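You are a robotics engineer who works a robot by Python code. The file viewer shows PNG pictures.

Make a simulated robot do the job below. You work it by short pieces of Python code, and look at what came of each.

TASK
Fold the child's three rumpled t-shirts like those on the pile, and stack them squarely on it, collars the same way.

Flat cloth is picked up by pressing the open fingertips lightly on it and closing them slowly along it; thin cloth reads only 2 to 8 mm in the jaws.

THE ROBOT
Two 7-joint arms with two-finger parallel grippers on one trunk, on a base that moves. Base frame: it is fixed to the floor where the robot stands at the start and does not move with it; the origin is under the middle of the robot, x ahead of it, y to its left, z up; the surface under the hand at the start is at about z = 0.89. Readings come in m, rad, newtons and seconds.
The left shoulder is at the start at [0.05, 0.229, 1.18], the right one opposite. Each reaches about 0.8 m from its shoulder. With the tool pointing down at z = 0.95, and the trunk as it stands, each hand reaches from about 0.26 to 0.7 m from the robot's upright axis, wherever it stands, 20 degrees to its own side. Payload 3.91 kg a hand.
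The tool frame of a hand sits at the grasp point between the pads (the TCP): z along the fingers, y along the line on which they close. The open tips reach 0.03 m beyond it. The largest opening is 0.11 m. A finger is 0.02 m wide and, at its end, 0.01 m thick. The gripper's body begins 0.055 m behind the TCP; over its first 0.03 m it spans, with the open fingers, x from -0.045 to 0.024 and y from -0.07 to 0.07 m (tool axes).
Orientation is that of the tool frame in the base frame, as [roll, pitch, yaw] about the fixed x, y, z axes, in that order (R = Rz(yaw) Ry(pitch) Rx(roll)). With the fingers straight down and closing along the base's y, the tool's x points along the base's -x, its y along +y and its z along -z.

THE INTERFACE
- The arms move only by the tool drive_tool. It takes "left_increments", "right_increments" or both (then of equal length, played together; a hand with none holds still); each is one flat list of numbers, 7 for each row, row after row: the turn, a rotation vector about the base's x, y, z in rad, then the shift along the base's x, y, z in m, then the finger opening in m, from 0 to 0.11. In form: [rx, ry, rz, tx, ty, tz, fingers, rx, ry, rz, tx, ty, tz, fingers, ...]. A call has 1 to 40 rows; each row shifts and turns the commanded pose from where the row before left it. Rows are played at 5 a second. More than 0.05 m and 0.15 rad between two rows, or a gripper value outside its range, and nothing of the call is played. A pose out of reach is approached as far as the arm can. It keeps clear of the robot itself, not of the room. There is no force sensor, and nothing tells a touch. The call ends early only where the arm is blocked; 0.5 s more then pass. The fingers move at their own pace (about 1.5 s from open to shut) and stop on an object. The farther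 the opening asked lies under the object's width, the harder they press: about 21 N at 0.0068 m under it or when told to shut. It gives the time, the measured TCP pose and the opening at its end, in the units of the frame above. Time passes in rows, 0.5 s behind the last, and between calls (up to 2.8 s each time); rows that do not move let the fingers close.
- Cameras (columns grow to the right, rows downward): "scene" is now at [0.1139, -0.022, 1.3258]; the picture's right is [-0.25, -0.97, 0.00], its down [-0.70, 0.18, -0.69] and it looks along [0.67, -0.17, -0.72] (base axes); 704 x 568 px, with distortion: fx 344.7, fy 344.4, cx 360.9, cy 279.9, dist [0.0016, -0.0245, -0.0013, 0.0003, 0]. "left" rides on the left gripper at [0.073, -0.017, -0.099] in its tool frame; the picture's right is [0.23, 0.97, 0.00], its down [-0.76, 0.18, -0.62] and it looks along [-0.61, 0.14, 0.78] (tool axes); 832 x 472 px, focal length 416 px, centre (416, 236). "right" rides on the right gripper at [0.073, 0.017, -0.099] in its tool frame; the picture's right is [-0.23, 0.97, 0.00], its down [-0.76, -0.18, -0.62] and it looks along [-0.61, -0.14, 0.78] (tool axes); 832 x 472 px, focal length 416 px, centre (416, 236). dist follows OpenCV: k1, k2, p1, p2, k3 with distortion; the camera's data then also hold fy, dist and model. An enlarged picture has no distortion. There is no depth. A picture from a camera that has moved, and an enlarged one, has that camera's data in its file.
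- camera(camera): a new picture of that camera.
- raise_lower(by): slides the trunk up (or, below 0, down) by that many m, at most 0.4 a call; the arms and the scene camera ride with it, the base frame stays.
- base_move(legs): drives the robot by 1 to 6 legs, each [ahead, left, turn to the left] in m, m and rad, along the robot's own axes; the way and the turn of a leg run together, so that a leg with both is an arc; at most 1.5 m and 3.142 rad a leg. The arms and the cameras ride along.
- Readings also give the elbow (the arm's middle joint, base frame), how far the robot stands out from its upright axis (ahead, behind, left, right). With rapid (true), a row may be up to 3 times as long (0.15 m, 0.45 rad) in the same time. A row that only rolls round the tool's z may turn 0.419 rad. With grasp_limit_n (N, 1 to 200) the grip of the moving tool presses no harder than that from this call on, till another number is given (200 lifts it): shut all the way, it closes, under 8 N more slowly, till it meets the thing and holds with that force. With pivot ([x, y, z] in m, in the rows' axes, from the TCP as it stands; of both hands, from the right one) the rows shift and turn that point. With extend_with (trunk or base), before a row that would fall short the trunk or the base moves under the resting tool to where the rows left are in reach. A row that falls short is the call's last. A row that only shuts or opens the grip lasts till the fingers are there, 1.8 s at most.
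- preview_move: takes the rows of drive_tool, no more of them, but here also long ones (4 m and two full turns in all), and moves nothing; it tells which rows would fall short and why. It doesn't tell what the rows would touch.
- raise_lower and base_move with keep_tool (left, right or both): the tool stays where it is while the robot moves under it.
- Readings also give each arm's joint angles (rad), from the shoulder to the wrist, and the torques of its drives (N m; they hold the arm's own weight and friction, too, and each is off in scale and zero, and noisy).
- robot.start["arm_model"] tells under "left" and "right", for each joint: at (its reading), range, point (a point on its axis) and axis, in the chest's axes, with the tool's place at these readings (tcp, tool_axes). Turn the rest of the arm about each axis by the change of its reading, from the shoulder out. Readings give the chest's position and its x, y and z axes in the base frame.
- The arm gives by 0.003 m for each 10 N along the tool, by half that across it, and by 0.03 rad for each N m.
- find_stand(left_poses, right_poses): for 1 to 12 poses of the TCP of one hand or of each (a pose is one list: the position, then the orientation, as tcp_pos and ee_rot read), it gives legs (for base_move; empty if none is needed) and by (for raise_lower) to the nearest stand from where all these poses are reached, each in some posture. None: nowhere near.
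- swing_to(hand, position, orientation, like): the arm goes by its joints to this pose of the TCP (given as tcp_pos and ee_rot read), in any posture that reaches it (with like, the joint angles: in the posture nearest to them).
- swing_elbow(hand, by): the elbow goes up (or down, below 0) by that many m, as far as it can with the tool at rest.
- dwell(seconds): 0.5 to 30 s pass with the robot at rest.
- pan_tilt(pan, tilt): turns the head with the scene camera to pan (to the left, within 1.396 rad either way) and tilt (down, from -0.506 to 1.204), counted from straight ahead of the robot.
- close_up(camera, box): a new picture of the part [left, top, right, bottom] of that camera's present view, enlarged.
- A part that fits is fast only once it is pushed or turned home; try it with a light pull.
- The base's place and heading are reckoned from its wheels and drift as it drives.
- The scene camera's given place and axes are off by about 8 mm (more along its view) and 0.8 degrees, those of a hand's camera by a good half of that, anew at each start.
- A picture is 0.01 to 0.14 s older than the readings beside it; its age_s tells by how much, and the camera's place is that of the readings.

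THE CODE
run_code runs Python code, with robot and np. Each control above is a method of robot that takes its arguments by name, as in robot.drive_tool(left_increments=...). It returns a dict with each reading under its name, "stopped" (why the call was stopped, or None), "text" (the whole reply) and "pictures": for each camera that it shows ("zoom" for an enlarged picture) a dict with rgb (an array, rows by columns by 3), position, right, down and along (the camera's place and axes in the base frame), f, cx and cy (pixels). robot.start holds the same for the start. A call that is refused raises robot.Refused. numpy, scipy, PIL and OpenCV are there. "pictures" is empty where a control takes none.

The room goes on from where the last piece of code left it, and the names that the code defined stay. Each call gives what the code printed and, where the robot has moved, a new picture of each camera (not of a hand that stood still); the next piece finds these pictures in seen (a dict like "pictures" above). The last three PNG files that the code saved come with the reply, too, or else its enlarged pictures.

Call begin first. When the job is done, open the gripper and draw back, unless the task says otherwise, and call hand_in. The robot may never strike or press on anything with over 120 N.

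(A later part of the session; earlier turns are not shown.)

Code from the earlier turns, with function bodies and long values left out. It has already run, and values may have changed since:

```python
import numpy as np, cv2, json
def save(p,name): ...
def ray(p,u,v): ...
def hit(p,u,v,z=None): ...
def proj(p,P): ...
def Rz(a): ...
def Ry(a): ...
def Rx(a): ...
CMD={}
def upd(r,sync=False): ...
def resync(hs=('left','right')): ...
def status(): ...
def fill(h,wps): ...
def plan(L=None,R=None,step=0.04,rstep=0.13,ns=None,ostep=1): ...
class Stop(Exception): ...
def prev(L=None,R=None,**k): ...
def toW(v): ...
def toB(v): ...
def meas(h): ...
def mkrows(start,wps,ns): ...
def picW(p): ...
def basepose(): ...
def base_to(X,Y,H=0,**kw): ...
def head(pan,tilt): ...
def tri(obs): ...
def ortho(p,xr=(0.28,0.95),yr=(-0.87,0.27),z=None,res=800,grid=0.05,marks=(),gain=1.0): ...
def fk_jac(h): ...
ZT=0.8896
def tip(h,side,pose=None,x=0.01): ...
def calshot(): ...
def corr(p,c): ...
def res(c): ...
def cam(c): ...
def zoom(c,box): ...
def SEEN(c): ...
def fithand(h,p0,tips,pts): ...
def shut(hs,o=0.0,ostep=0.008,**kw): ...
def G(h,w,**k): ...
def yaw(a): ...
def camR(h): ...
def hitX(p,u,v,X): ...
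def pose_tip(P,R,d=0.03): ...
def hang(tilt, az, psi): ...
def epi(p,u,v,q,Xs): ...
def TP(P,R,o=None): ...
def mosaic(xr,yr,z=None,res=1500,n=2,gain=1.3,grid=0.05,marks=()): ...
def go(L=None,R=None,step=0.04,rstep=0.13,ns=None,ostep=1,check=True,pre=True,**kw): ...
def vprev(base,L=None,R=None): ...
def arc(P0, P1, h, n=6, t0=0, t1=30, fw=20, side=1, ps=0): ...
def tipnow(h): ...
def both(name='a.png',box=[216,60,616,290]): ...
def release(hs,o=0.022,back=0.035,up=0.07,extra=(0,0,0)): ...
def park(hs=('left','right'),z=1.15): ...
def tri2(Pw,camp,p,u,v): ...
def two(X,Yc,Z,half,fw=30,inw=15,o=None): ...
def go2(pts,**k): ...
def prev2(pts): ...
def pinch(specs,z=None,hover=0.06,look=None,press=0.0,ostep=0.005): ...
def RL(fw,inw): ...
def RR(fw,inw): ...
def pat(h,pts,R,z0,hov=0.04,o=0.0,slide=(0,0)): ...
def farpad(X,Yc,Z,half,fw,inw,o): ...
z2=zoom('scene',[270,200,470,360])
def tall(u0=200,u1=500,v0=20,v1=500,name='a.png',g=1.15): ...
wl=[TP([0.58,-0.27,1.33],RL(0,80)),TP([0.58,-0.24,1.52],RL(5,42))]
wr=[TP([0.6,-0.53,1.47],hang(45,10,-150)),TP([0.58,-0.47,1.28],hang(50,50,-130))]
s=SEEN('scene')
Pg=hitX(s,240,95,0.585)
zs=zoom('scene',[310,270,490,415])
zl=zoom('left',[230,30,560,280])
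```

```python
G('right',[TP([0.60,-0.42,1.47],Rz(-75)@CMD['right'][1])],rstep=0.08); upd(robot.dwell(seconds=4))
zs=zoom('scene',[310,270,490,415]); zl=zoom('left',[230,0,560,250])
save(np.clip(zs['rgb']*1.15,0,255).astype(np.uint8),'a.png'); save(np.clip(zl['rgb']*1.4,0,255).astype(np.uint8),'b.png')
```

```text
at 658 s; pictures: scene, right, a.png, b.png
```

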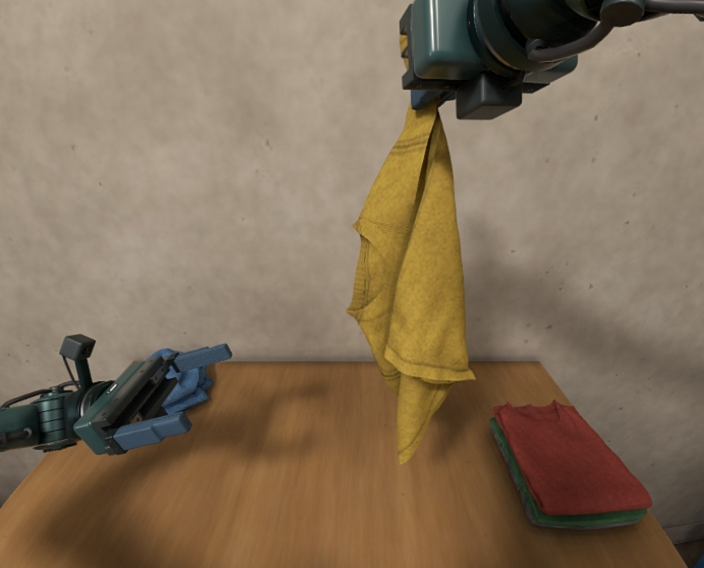

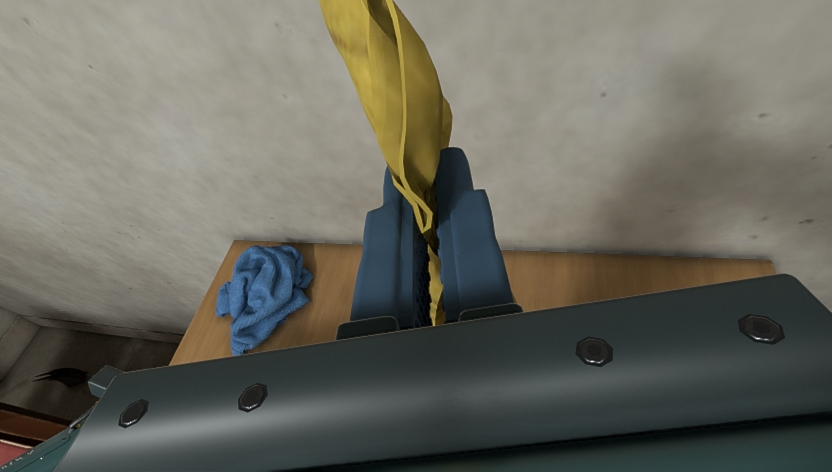

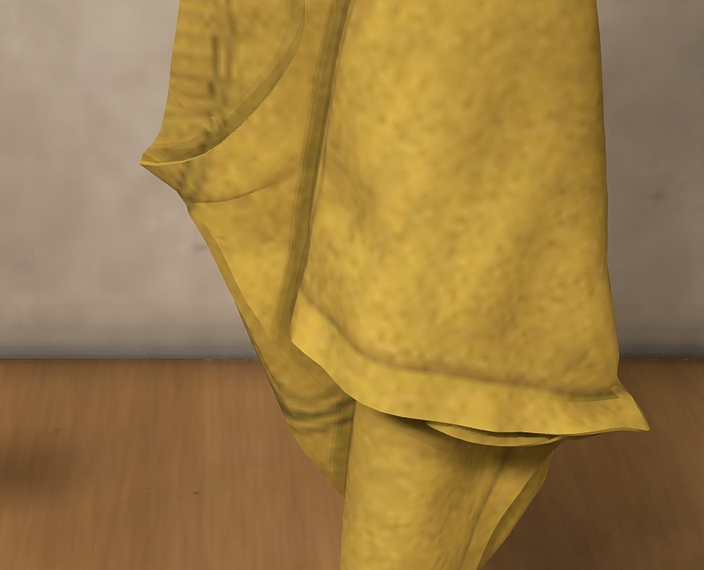

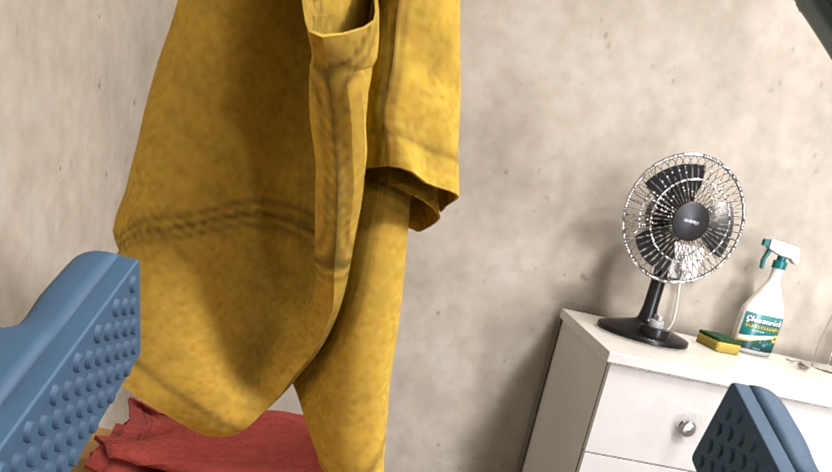

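```python
A,e1=tri([(zs,141,162),(zl,322,36)]); B,e2=tri([(zs,283,412),(zl,333,268)]); C,e3=tri([(zs,292,342),(zl,372,168)]); print(A,e1,B,e2,C,e3,np.linalg.norm(B-A))
M,e=tri([(zs,252,338),(zl,336,205)]); print(M,e)
Rg=RL(0,115); d=Rg[:,2]; Pg=M
G('left',[TP(Pg-0.07*d,Rg,0.04),TP(Pg+0.021*d,Rg)],step=[0.03,0.012])
save(np.clip(zoom('scene',[310,280,470,410])['rgb']*1.15,0,255).astype(np.uint8)[100:500],'a.png')
```

```text
[ 0.5753 -0.3397  1.2434] [0.0012, 0.0012] [ 0.5611 -0.3844  1.1607] [0.0005, 0.0005] [ 0.5501 -0.3857  1.2009] [0.0032, 0.0032] 0.09510194604995628
[ 0.5636 -0.3742  1.1874] [0.0007, 0.0007]
at 661 s; pictures: scene, left, a.png
```

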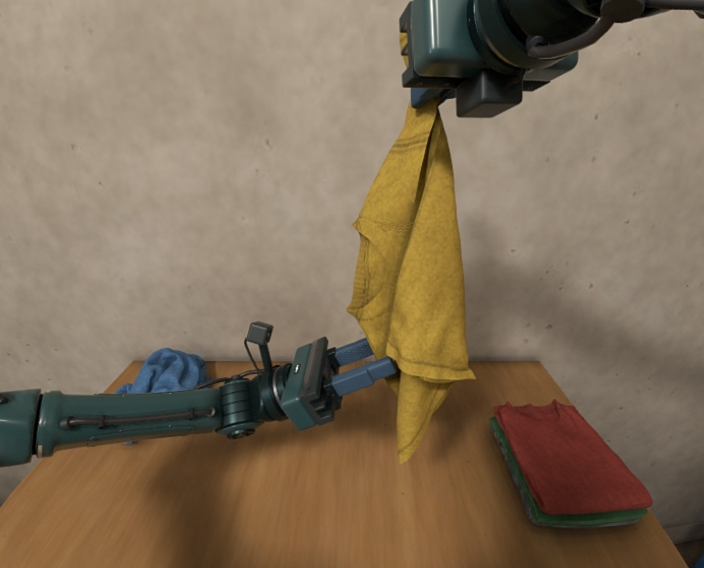

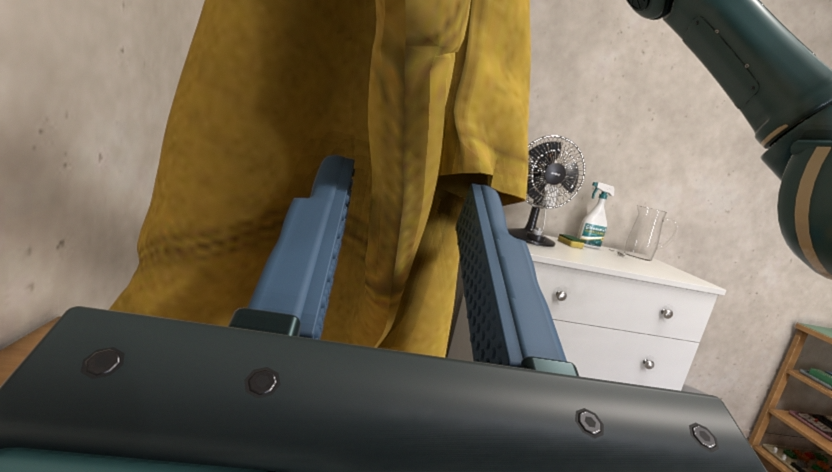

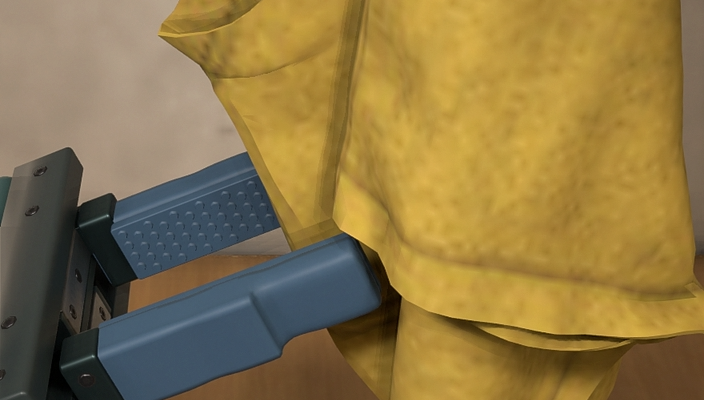

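```python
G('left',[TP(tipnow('left')+[0,-0.003,-0.010],Rg)],step=0.005); shut('left')
wl=[TP([0.56,-0.33,1.27],RL(0,80)),TP([0.57,-0.27,1.42],RL(15,30))]
wr=[TP([0.6,-0.52,1.43],Rz(-45)@RR(0,70)),TP([0.60,-0.52,1.30],Rz(-20)@RR(0,65))]
go(L=wl,R=wr,step=0.03); save(cam('scene'),'a.png')
G('right',[(None,None,0.07),(None,None,0.07)],ns=[2,3])
go(R=[TP([0.56,-0.59,1.33],RR(0,80),0.11),TP([0.56,-0.53,1.26],RR(0,108))],L=[TP([0.58,-0.27,1.43],RL(22,12)),TP([0.59,-0.27,1.44],RL(25,0))]); upd(robot.dwell(seconds=3)); status()
```

```text
open [0.0027]
left p [ 0.5783 -0.2729  1.4671] err [ 0.001  -0.0029 -0.0001] rerr 0.004 open 0.0027 q [ 2.62  0.17 -2.12  1.02 -0.85  1.57 -0.88] elb [ 0.27 -0.12  1.53]
right p [ 0.558  -0.5571  1.2521] err [-0.002   0.0014  0.0014] rerr 0.005 open 0.11 q [ 1.16  1.03 -1.22  1.5   0.14  1.18 -1.73] elb [ 0.19 -0.87  1.2 ]
t 675.5 base [0.0297, -0.3644, -0.105] chest [0.0318, -0.3613, 1.2636]
at 676 s; pictures: scene, right, left, a.png
```

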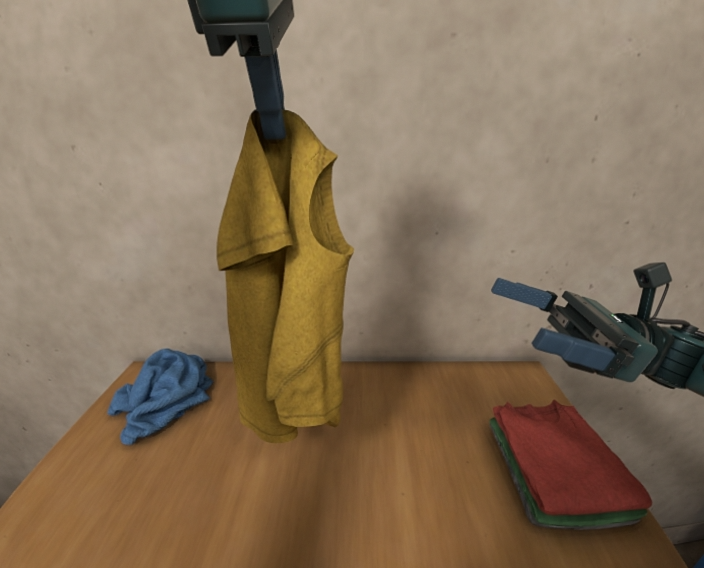

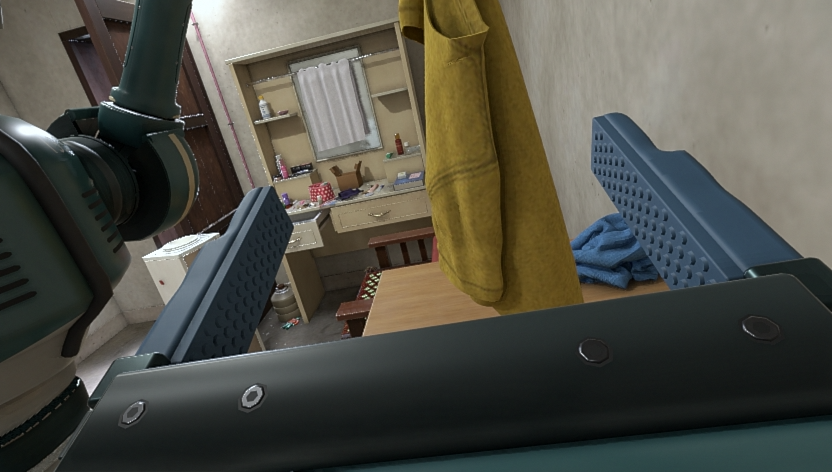

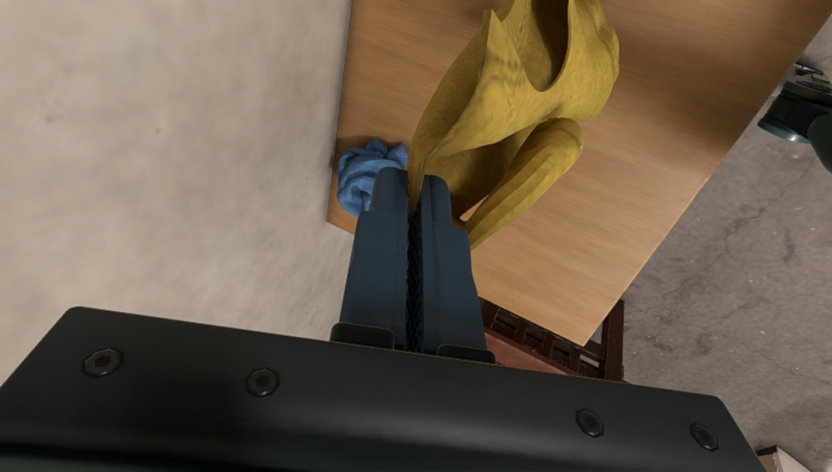

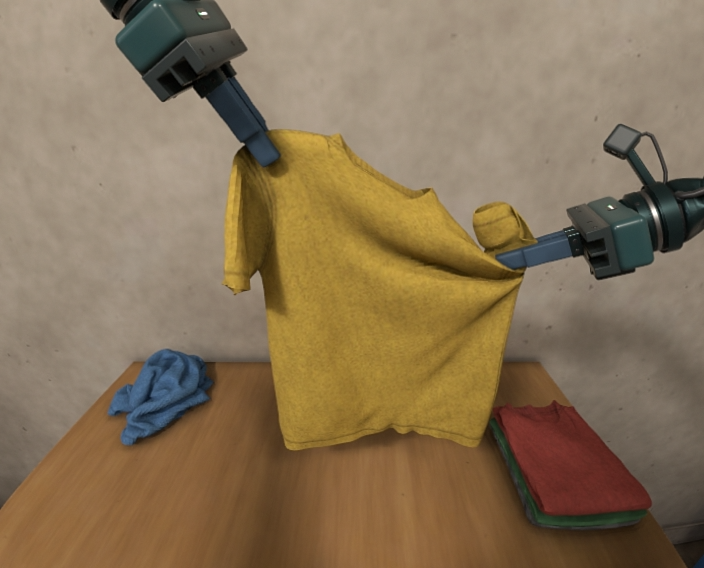

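```python
s=SEEN('scene'); pr=SEEN('right')
A,e1=tri([(s,353,251),(pr,485,31)]); B,e2=tri([(s,343,329),(pr,484,168)]); print(A,e1,B,e2,np.linalg.norm(A-B))
Pg=A+(B-A)*0.8+[-0.004,0.002,0]; Rg=RR(0,95); d=Rg[:,2]
G('right',[TP(Pg-0.07*d,Rg,0.05),TP(Pg+0.024*d,Rg)],step=[0.03,0.012])
save(np.clip(zoom('scene',[270,240,450,385])['rgb']*1.15,0,255).astype(np.uint8)[50:500],'a.png')
```

```text
[ 0.5996 -0.3479  1.3136] [0.0009, 0.0009] [ 0.5844 -0.3346  1.216 ] [0.0013, 0.0013] 0.09965022382916566
at 679 s; pictures: scene, right, a.png
```

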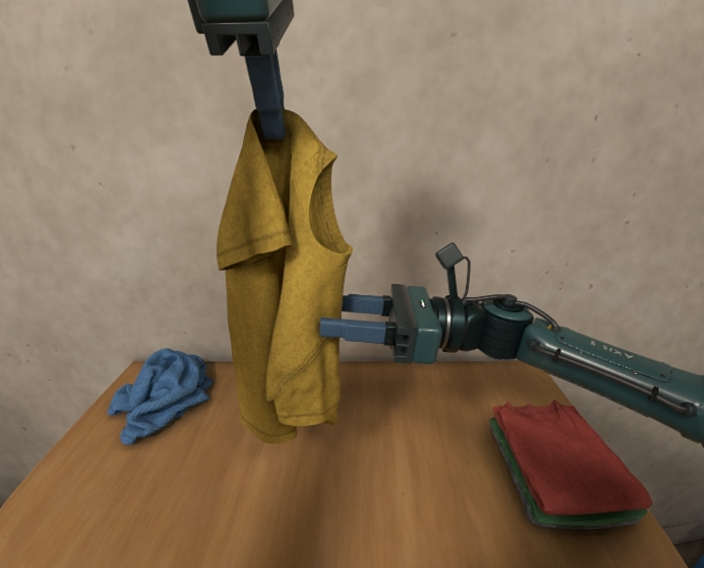

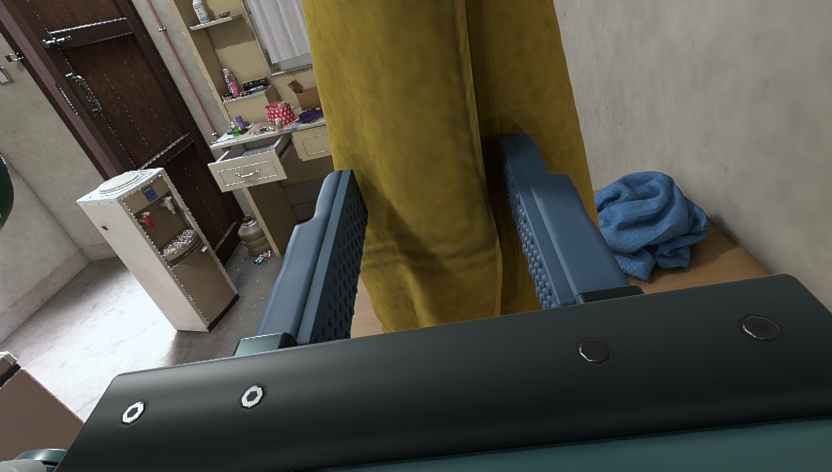

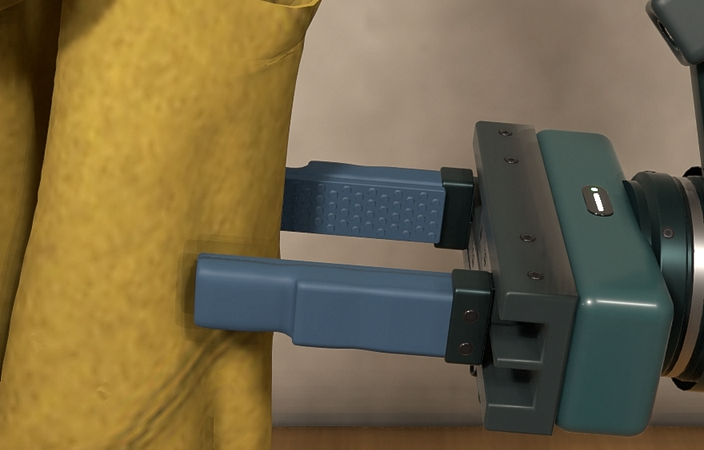

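```python
shut('right')
a,b=two(0.58,-0.35,1.35,0.112,fw=5,inw=15)
go(L=[TP([0.59,-0.25,1.41],RL(20,5)),a],R=[TP([0.585,-0.39,1.29],RR(8,55)),b],rstep=0.1)
go2([(0.53,-0.35,1.335,0.118,-22,18)],rstep=0.08); upd(robot.dwell(seconds=1)); z1=zoom('scene',[160,170,540,540])
go2([(0.57,-0.35,1.335,0.119,0,8)],rstep=0.08); upd(robot.dwell(seconds=1))
save(z1,'a.png'); status()
```

```text
open [0.003]
left p [ 0.5696 -0.229   1.3636] err [-0.0004 -0.0022 -0.0011] rerr 0.004 open 0.0027 q [ 2.4   0.35 -2.09  1.11 -0.7   1.69 -0.91] elb [ 0.32 -0.07  1.47]
right p [ 0.5687 -0.4716  1.3665] err [-0.0013  0.0016  0.0018] rerr 0.011 open 0.003 q [ 2.36  0.31 -2.02  1.07 -0.73  1.72 -0.88] elb [ 0.27 -0.69  1.47]
t 694.0 base [0.0297, -0.3644, -0.105] chest [0.0324, -0.3621, 1.2639]
at 694 s; pictures: scene, right, left, a.png
```

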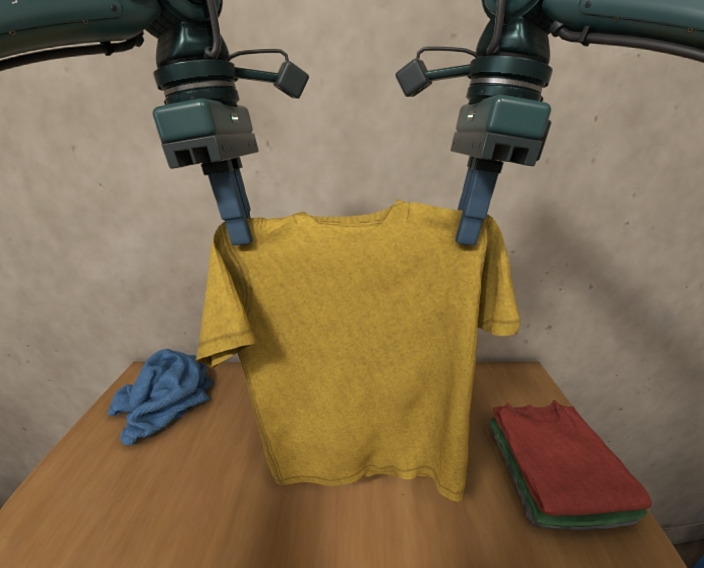

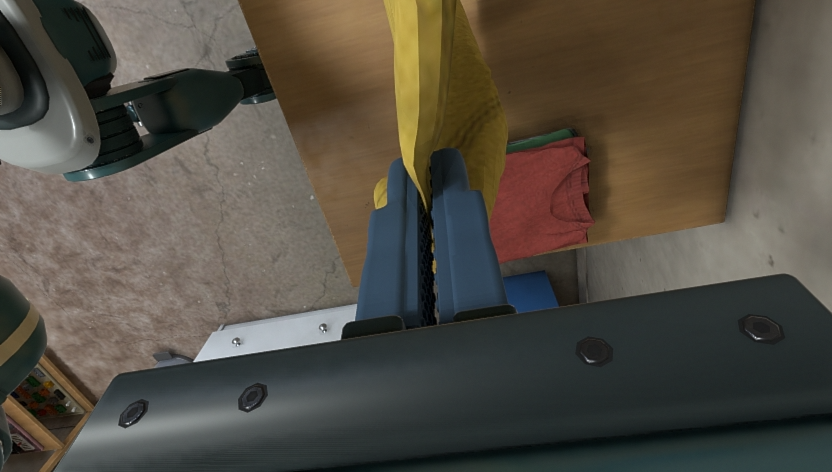

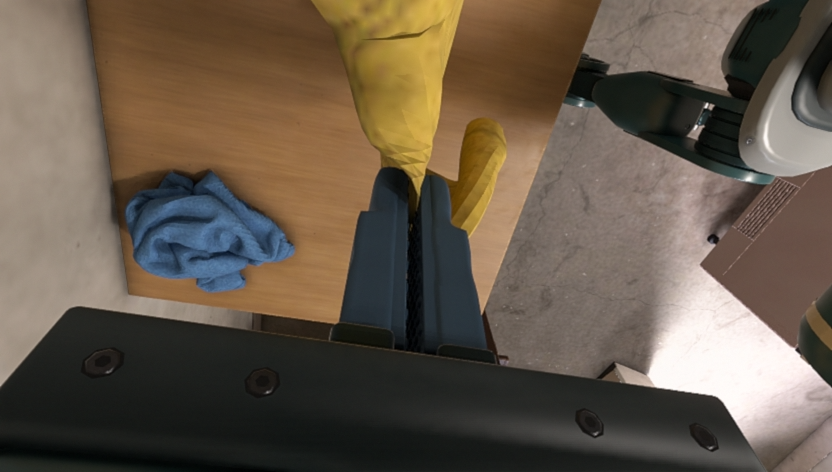

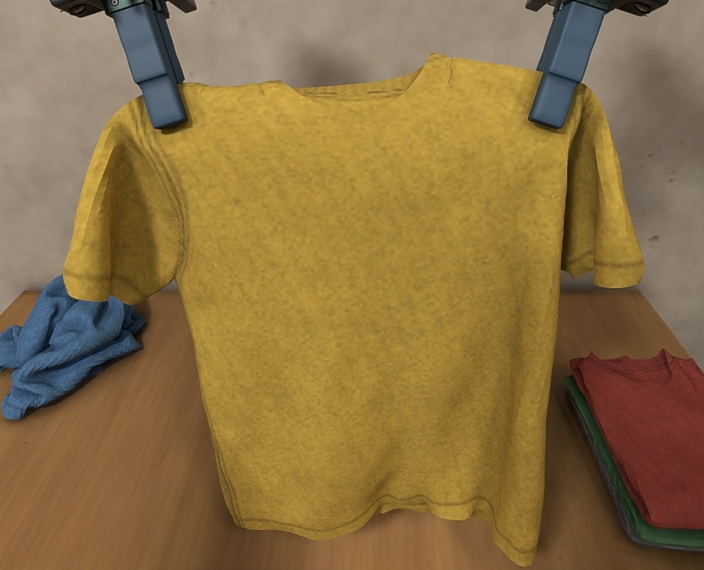

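```python
def twoy(X,Yc,Z,half,fw,inw,yw,o=None):
    return TP([X,Yc+half,Z],Rz(-yw)@RL(fw,inw),o),TP([X,Yc-half,Z],Rz(yw)@RR(fw,inw),o)
def go2y(pts,**k):
    W=[twoy(*p) for p in pts]; return go(L=[w[0] for w in W],R=[w[1] for w in W],**k)
go2y([(0.52,-0.35,1.335,0.114,-30,15,35)],rstep=0.1); upd(robot.dwell(seconds=1)); z1=cam('scene')
go2y([(0.57,-0.35,1.335,0.119,-5,5,12)],rstep=0.06); upd(robot.dwell(seconds=1)); z2=cam('scene')
save(np.hstack([z1['rgb'][170:540,150:560],z2['rgb'][170:540,150:560]]),'a.png')
print(hitX(z2,370,478,0.57))
```

```text
PREVIEW left hand would fall short: row 6, 7, 8 (row 6: joint 3, 6 at its end (1 is at the shoulder); short by 0.004 m and 0.105 rad; no clear posture reaches the last pose from here; it does with the base 0.1 m ahead and 0.0 to the left; it does with the tool turned by [-0.14, -0.209, 0.052] rad about the base axes; with extend_with the robot looks for a place from which the rows are in reach)
right hand would fall short: row 6, 7, 8 (row 6: joint 3, 6 at its end (1 is at the shoulder); short by 0.003 m and 0.087 rad; no clear posture reaches the last pose from here; it does with the base 0.1 m ahead and 0.0 to the left; it does with the tool turned by [0.087, -0.244, -0.052] rad about the base axes; with extend_with the robot looks for a place from which the rows are in reach)
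Traceback (most recent call last):
  File "code107", line 6, in <module>
    go2y([(0.52,-0.35,1.335,0.114,-30,15,35)],rstep=0.1); upd(robot.dwell(seconds=1)); z1=cam('scene')
    ~~~~^^^^^^^^^^^^^^^^^^^^^^^^^^^^^^^^^^^^^^^^^^^^^^^^
  File "code107", line 5, in go2y
    W=[twoy(*p) for p in pts]; return go(L=[w[0] for w in W],R=[w[1] for w in W],**k)
                                      ~~^^^^^^^^^^^^^^^^^^^^^^^^^^^^^^^^^^^^^^^^^^^^^
  File "code38", line 12, in go
    raise Stop('preview')
Stop: preview
at 695 s; pictures: scene
```

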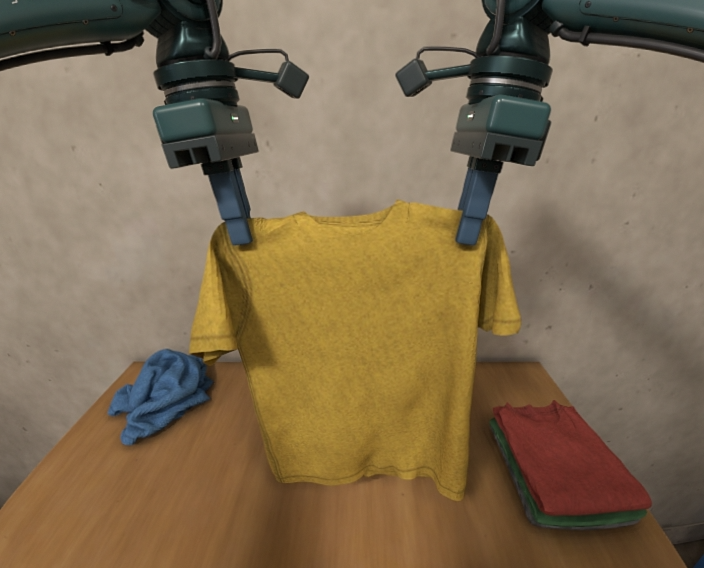

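```python
go2y([(0.51,-0.35,1.335,0.114,-16,15,40)],rstep=0.1); upd(robot.dwell(seconds=1)); z1=cam('scene')
go2y([(0.57,-0.35,1.335,0.119,-3,5,15)],rstep=0.06); upd(robot.dwell(seconds=1)); z2=cam('scene')
save(z1['rgb'][170:560,130:580],'a.png')
print(hitX(z2,370,478,0.57))
```

```text
[ 0.57   -0.371   0.9594]
at 702 s; pictures: scene, right, left, a.png
```

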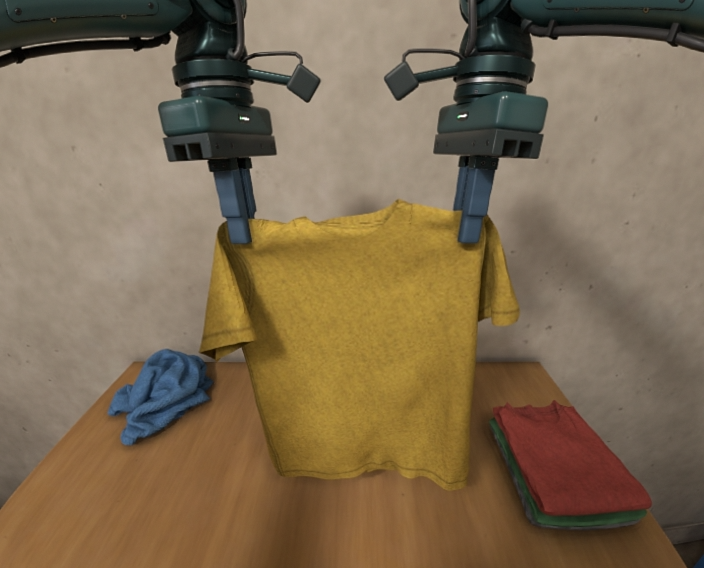

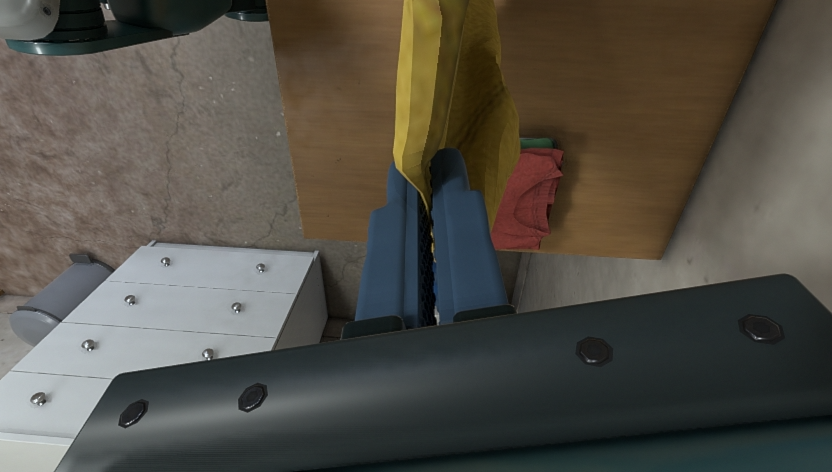

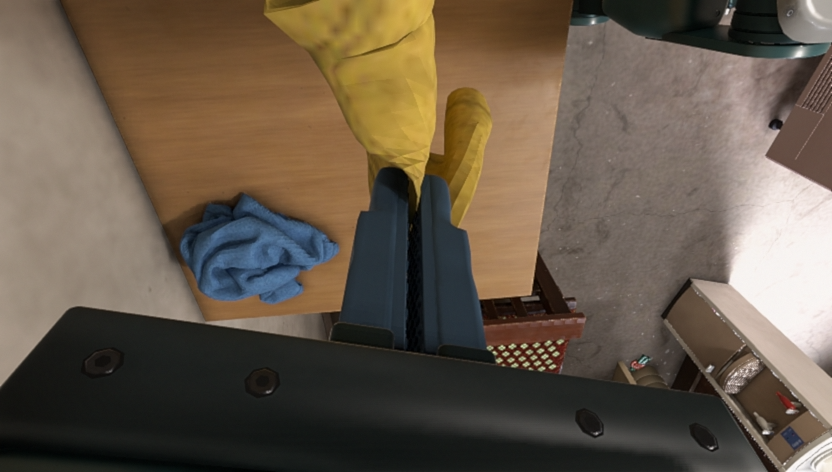

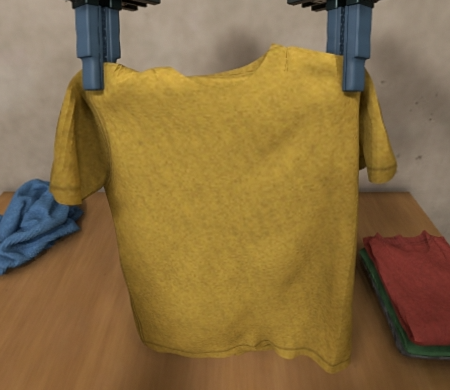

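```python
Yc=-0.32
go2y([(0.57,Yc,1.335,0.119,0,8,5)]); base_to(0.14,Yc,0)
go2y([(0.76,Yc,1.31,0.119,15,8,0),(0.81,Yc,1.29,0.119,25,8,0)],step=0.02); upd(robot.dwell(seconds=2)); head(0,0.7)
go2y([(0.805,Yc,1.27,0.119,22,8,0),(0.735,Yc,1.225,0.119,15,8,0),(0.615,Yc,1.13,0.119,5,8,5)],step=0.02)
base_to(0.03,Yc,0,keep_tool='both')
go2y([(0.54,Yc,1.065,0.119,-10,8,10),(0.51,Yc,1.035,0.119,-15,8,10)],step=0.02); head(0,0.85)
save(np.clip(zoom('scene',[220,210,500,400])['rgb']*1.15,0,255).astype(np.uint8),'a.png')
```

```text
base [ 0.1434 -0.3157 -0.4279] None
base [ 0.0242 -0.3195 -0.3134] None
at 721 s; pictures: scene, right, left, a.png
```

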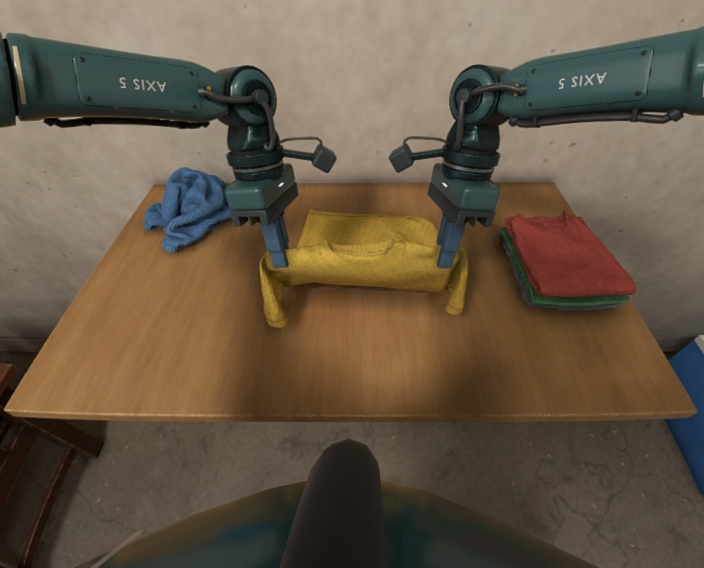

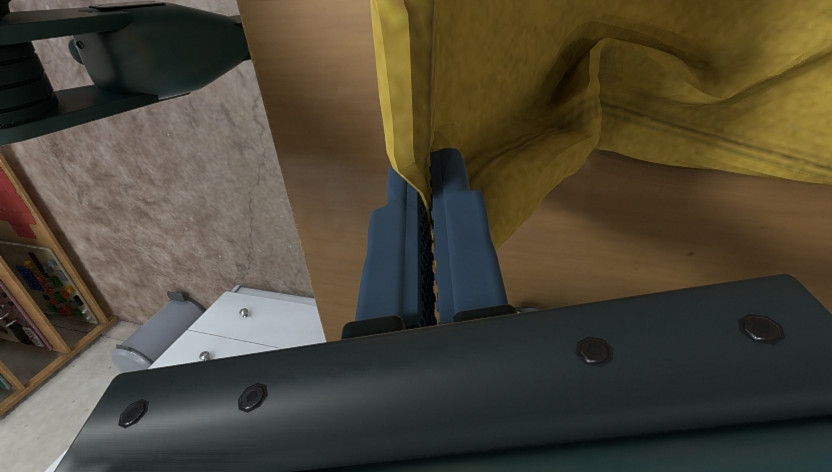

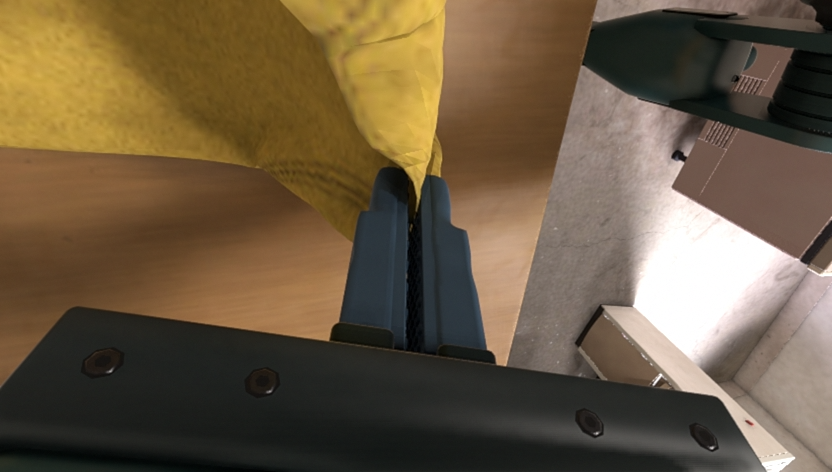

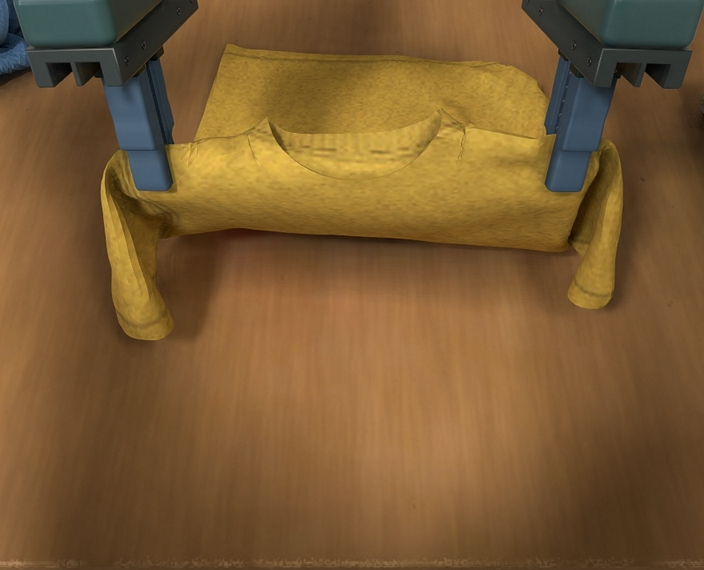

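```python
go2y([(0.495,Yc,1.02,0.121,-10,0,20),(0.488,Yc,1.01,0.119,-10,0,25)],step=0.008); z1=zoom('scene',[220,230,500,420])
go2y([(0.475,Yc,0.99,0.085,-5,3,35)],step=0.008); z2=zoom('scene',[220,230,500,420])
save(np.clip(np.vstack([z1['rgb'][100:450],z2['rgb'][100:450]])*1.15,0,255).astype(np.uint8),'a.png')
```

```text
at 725 s; pictures: scene, right, left, a.png
```

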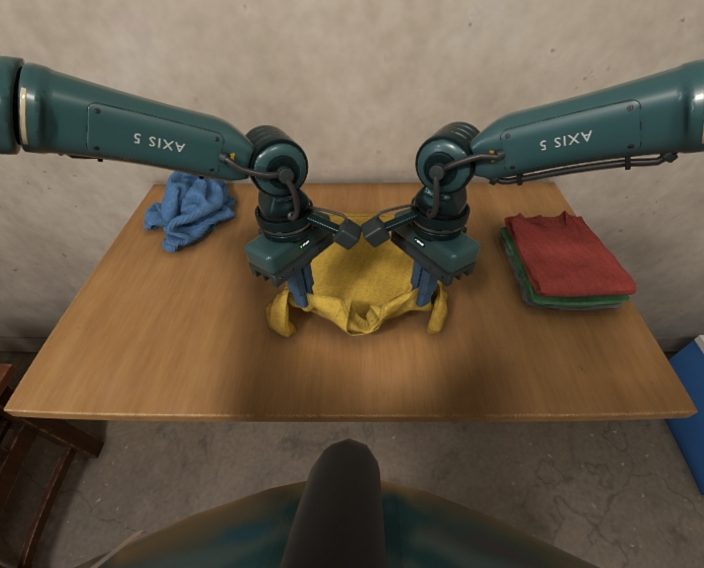

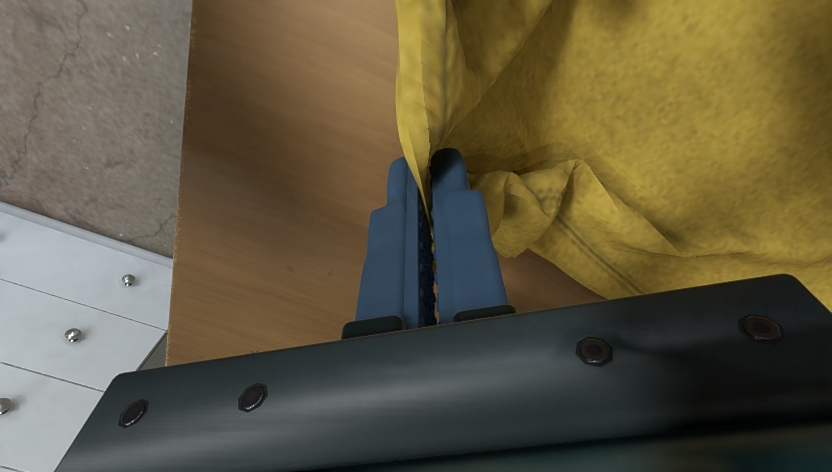

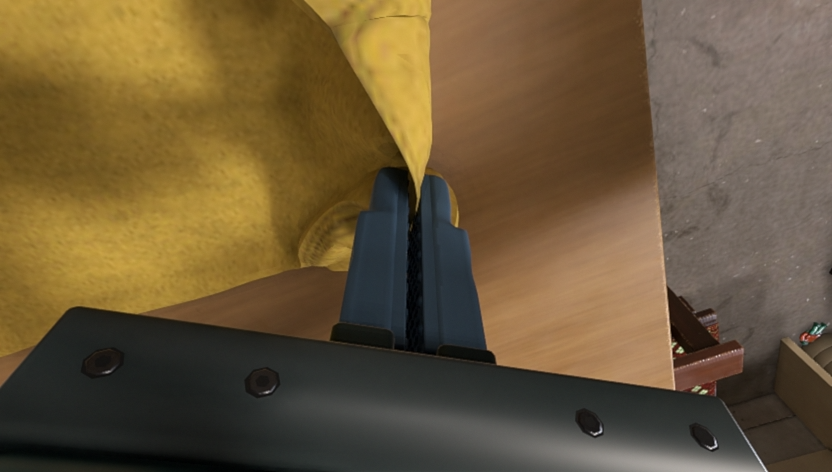

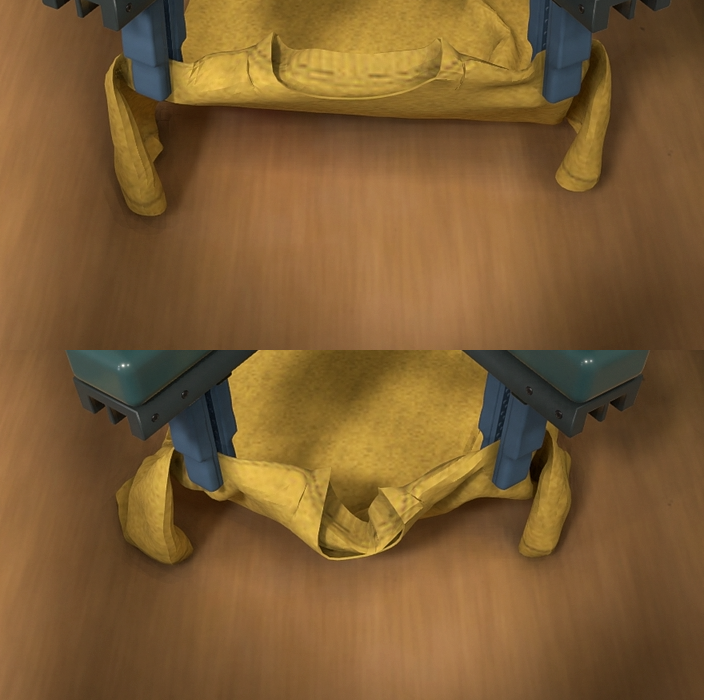

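```python
go2y([(0.50,Yc,1.045,0.119,0,10,10)],step=0.01)
go(L=[TP([0.49,Yc+0.119,1.04],Rx(35)@RL(20,0))],R=[TP([0.49,Yc-0.119,1.04],Rx(38)@RR(20,0))],rstep=0.08); upd(robot.dwell(seconds=1))
save(np.clip(zoom('scene',[200,210,500,410])['rgb']*1.15,0,255).astype(np.uint8)[100:500],'a.png')
```

```text
at 731 s; pictures: scene, right, left, a.png
```

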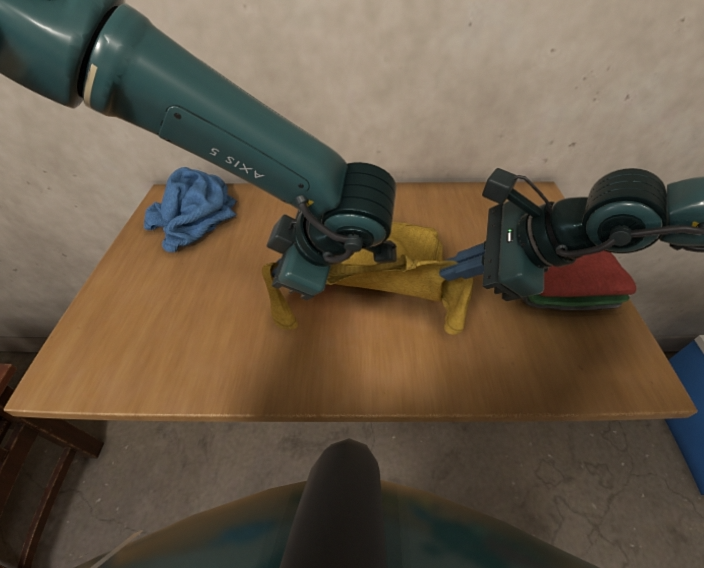

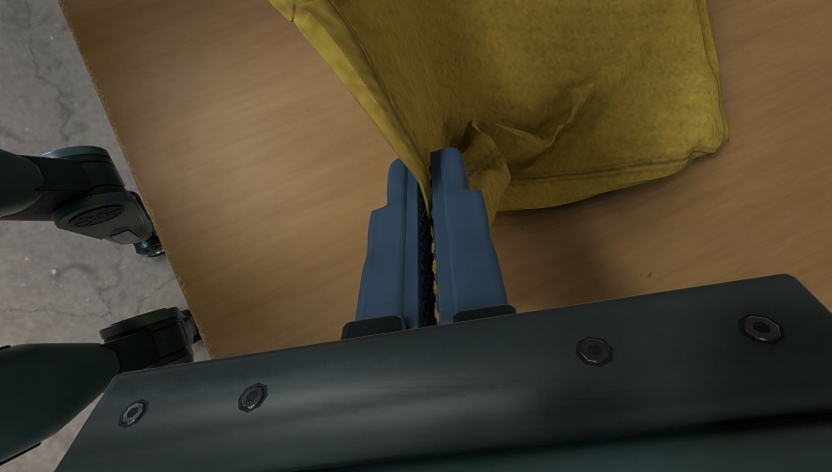

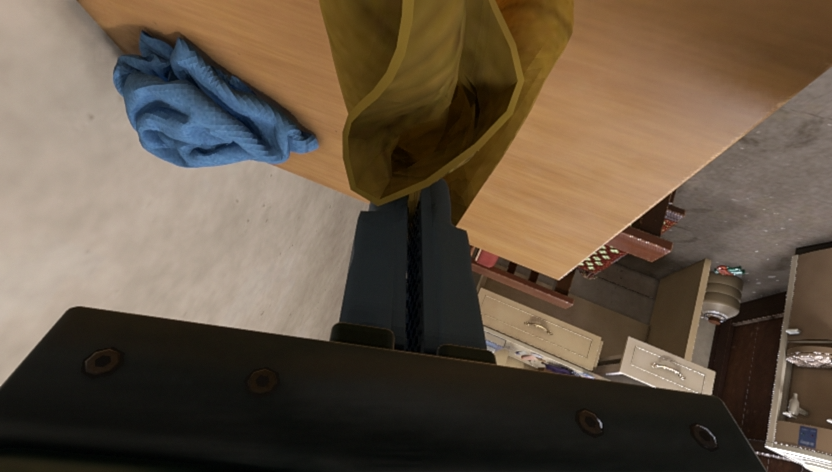

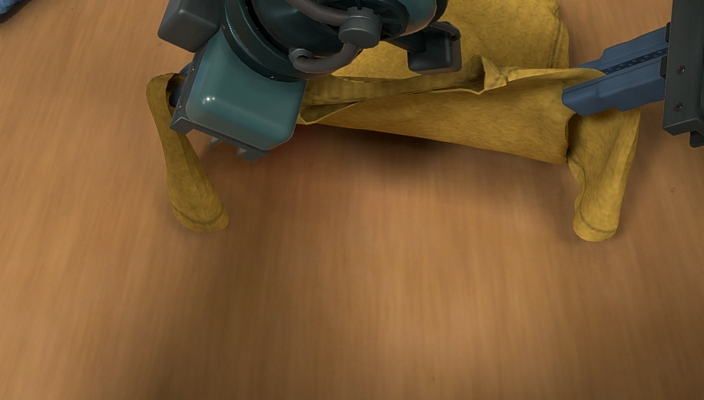

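```python
go2y([(0.50,Yc,1.05,0.119,0,10,0)],rstep=0.1)
go2y([(0.57,Yc,1.2,0.119,5,10,0),(0.58,Yc,1.37,0.119,10,10,0)],step=0.03)
def rapid(dl,n=1):
    rows=[]
    for d in dl*n: rows+=[0,0,0,*[float(x) for x in toB(d)],0.0]
    r=upd(robot.drive_tool(left_increments=rows,right_increments=rows,rapid=True)); print(r['stopped'],[l for l in r['text'].split('\n') if 'reach' in l]); return r
rapid([[-0.07,0,0.03],[0.07,0,-0.03]],4); upd(robot.dwell(seconds=2)); head(0,0.45); status()
```

```text
None []
left p [ 0.5763 -0.1951  1.3987] err [ 0.0014  0.0006 -0.0004] rerr 0.003 open 0.0028 q [ 2.25  0.3  -1.77  0.88 -1.02  1.75 -0.96] elb [ 0.31 -0.05  1.45]
right p [ 0.5776 -0.4433  1.3973] err [ 0.0027  0.0009 -0.0018] rerr 0.004 open 0.003 q [ 2.28  0.27 -1.85  0.86 -0.95  1.72 -0.98] elb [ 0.25 -0.64  1.46]
t 742.1 base [-0.009, -0.3221, -0.108] chest [-0.0069, -0.3235, 1.2629]
at 742 s; pictures: scene, right, left
```

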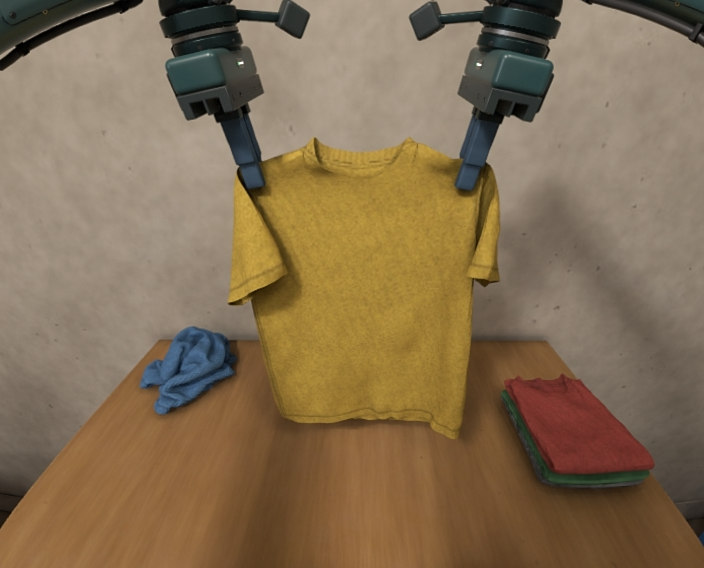

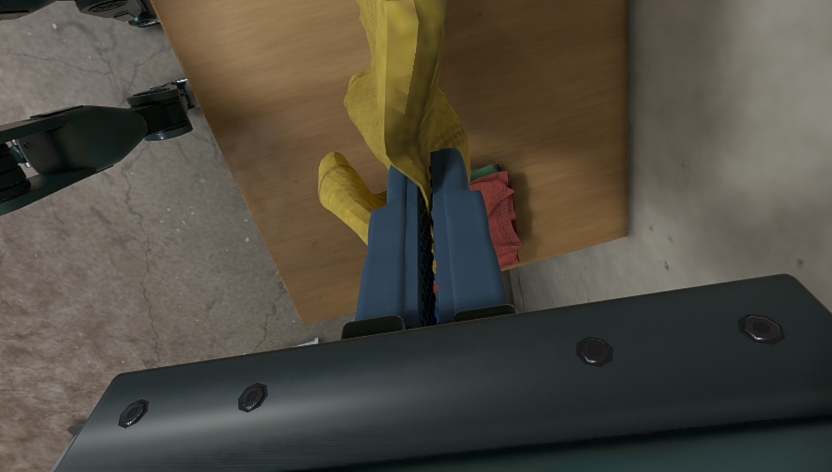

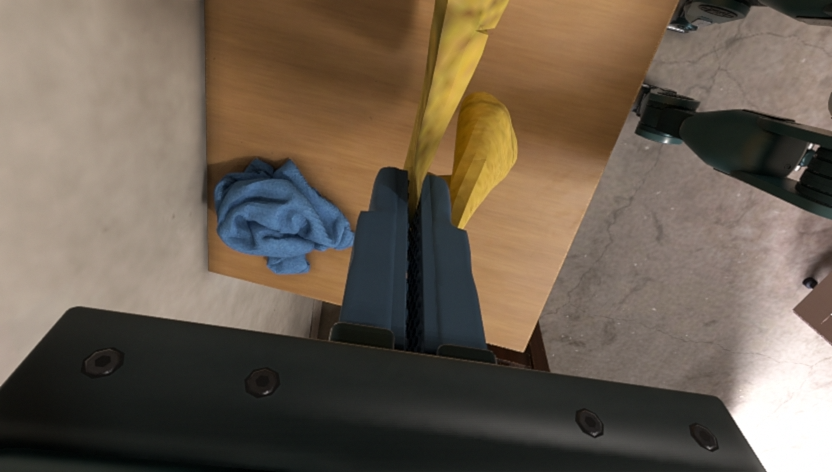

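```python
base_to(0.155,Yc,0)
go2y([(0.78,Yc,1.32,0.121,20,10,0),(0.83,Yc,1.295,0.121,28,10,0)],step=0.02); upd(robot.dwell(seconds=2)); head(0,0.7)
go2y([(0.822,Yc,1.275,0.121,25,10,0),(0.74,Yc,1.235,0.121,20,10,0),(0.61,Yc,1.14,0.121,15,10,0)],step=0.02)
base_to(0.0,Yc,0,keep_tool='both')
go2y([(0.52,Yc,1.06,0.121,15,10,0),(0.46,Yc,0.99,0.121,20,10,0),(0.42,Yc,0.94,0.121,28,10,0),(0.395,Yc,0.91,0.121,32,10,0)],step=0.015); head(0,0.85)
s=cam('scene'); save(ortho(s,(0.30,0.85),(-0.6,-0.04),z=ZT+0.005,res=1200,gain=1.2),'a.png')
```

```text
base [ 0.1544 -0.3193  0.3742] None
base [-0.0016 -0.3179  0.4315] None
at 766 s; pictures: scene, right, left, a.png
```

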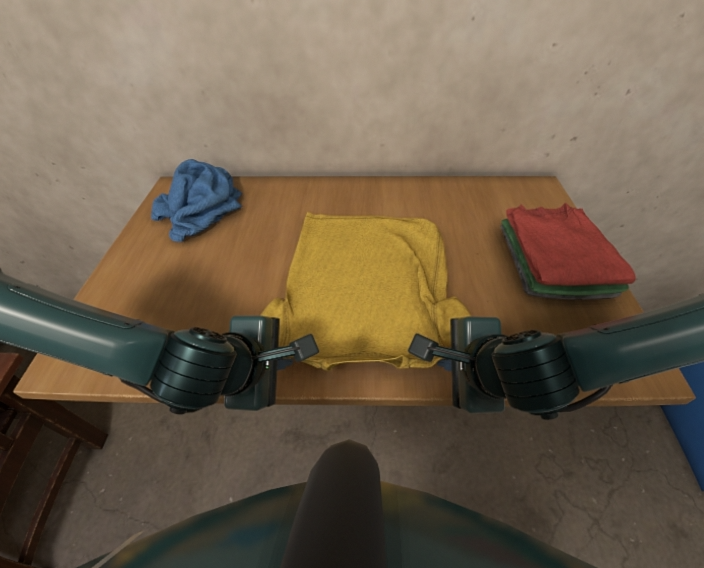

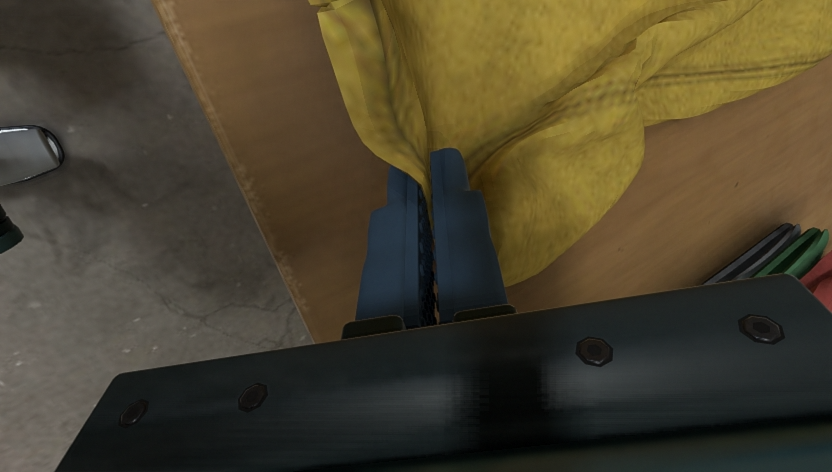

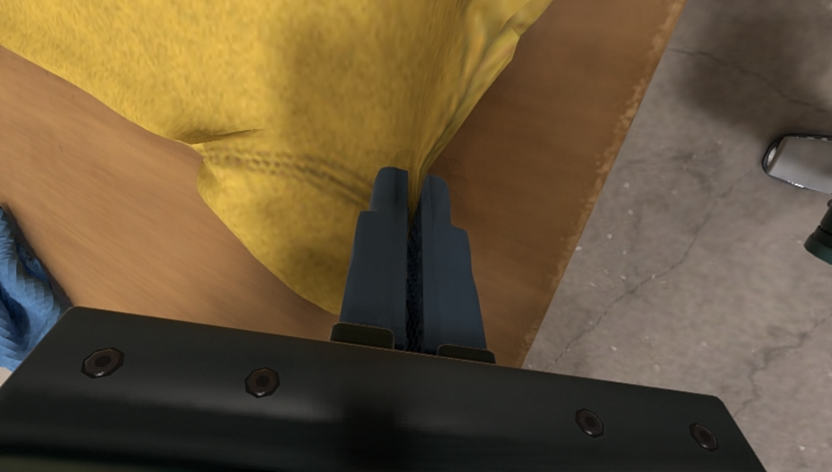

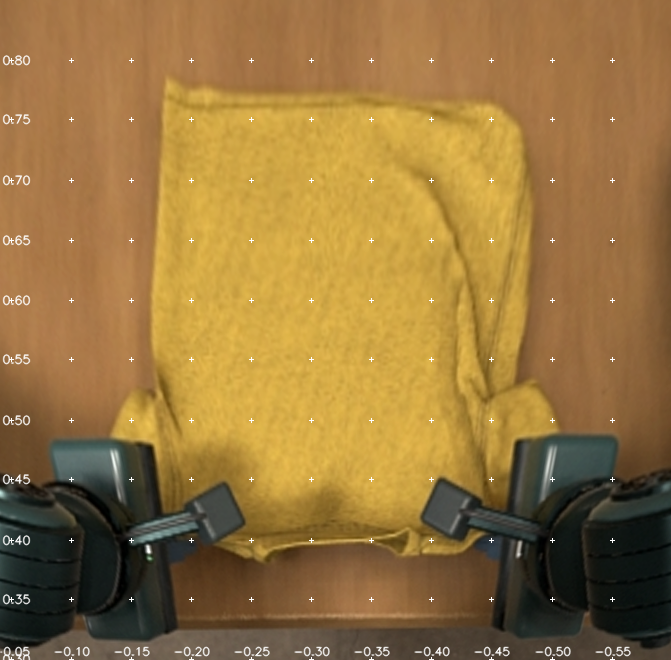

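```python
go2y([(0.388,Yc,0.904,0.121,32,10,0)],step=0.005)
go2y([(0.388,Yc,0.908,0.121,32,10,0,0.022),(0.388,Yc,0.908,0.121,32,10,0),(0.358,Yc,0.91,0.121,28,10,0),(0.36,Yc,0.96,0.125,15,10,0),(0.40,Yc,1.04,0.17,5,10,0)],ns=[3,1,5,3,3])
park(); base_to(0.06,Yc,0); head(0,0.9)
save(mosaic((0.30,0.82),(-0.6,-0.04),z=ZT+0.006,gain=1.05),'b.png')
```

```text
base [ 0.06   -0.3205 -0.2561] None
at 775 s; pictures: scene, right, left, b.png
```

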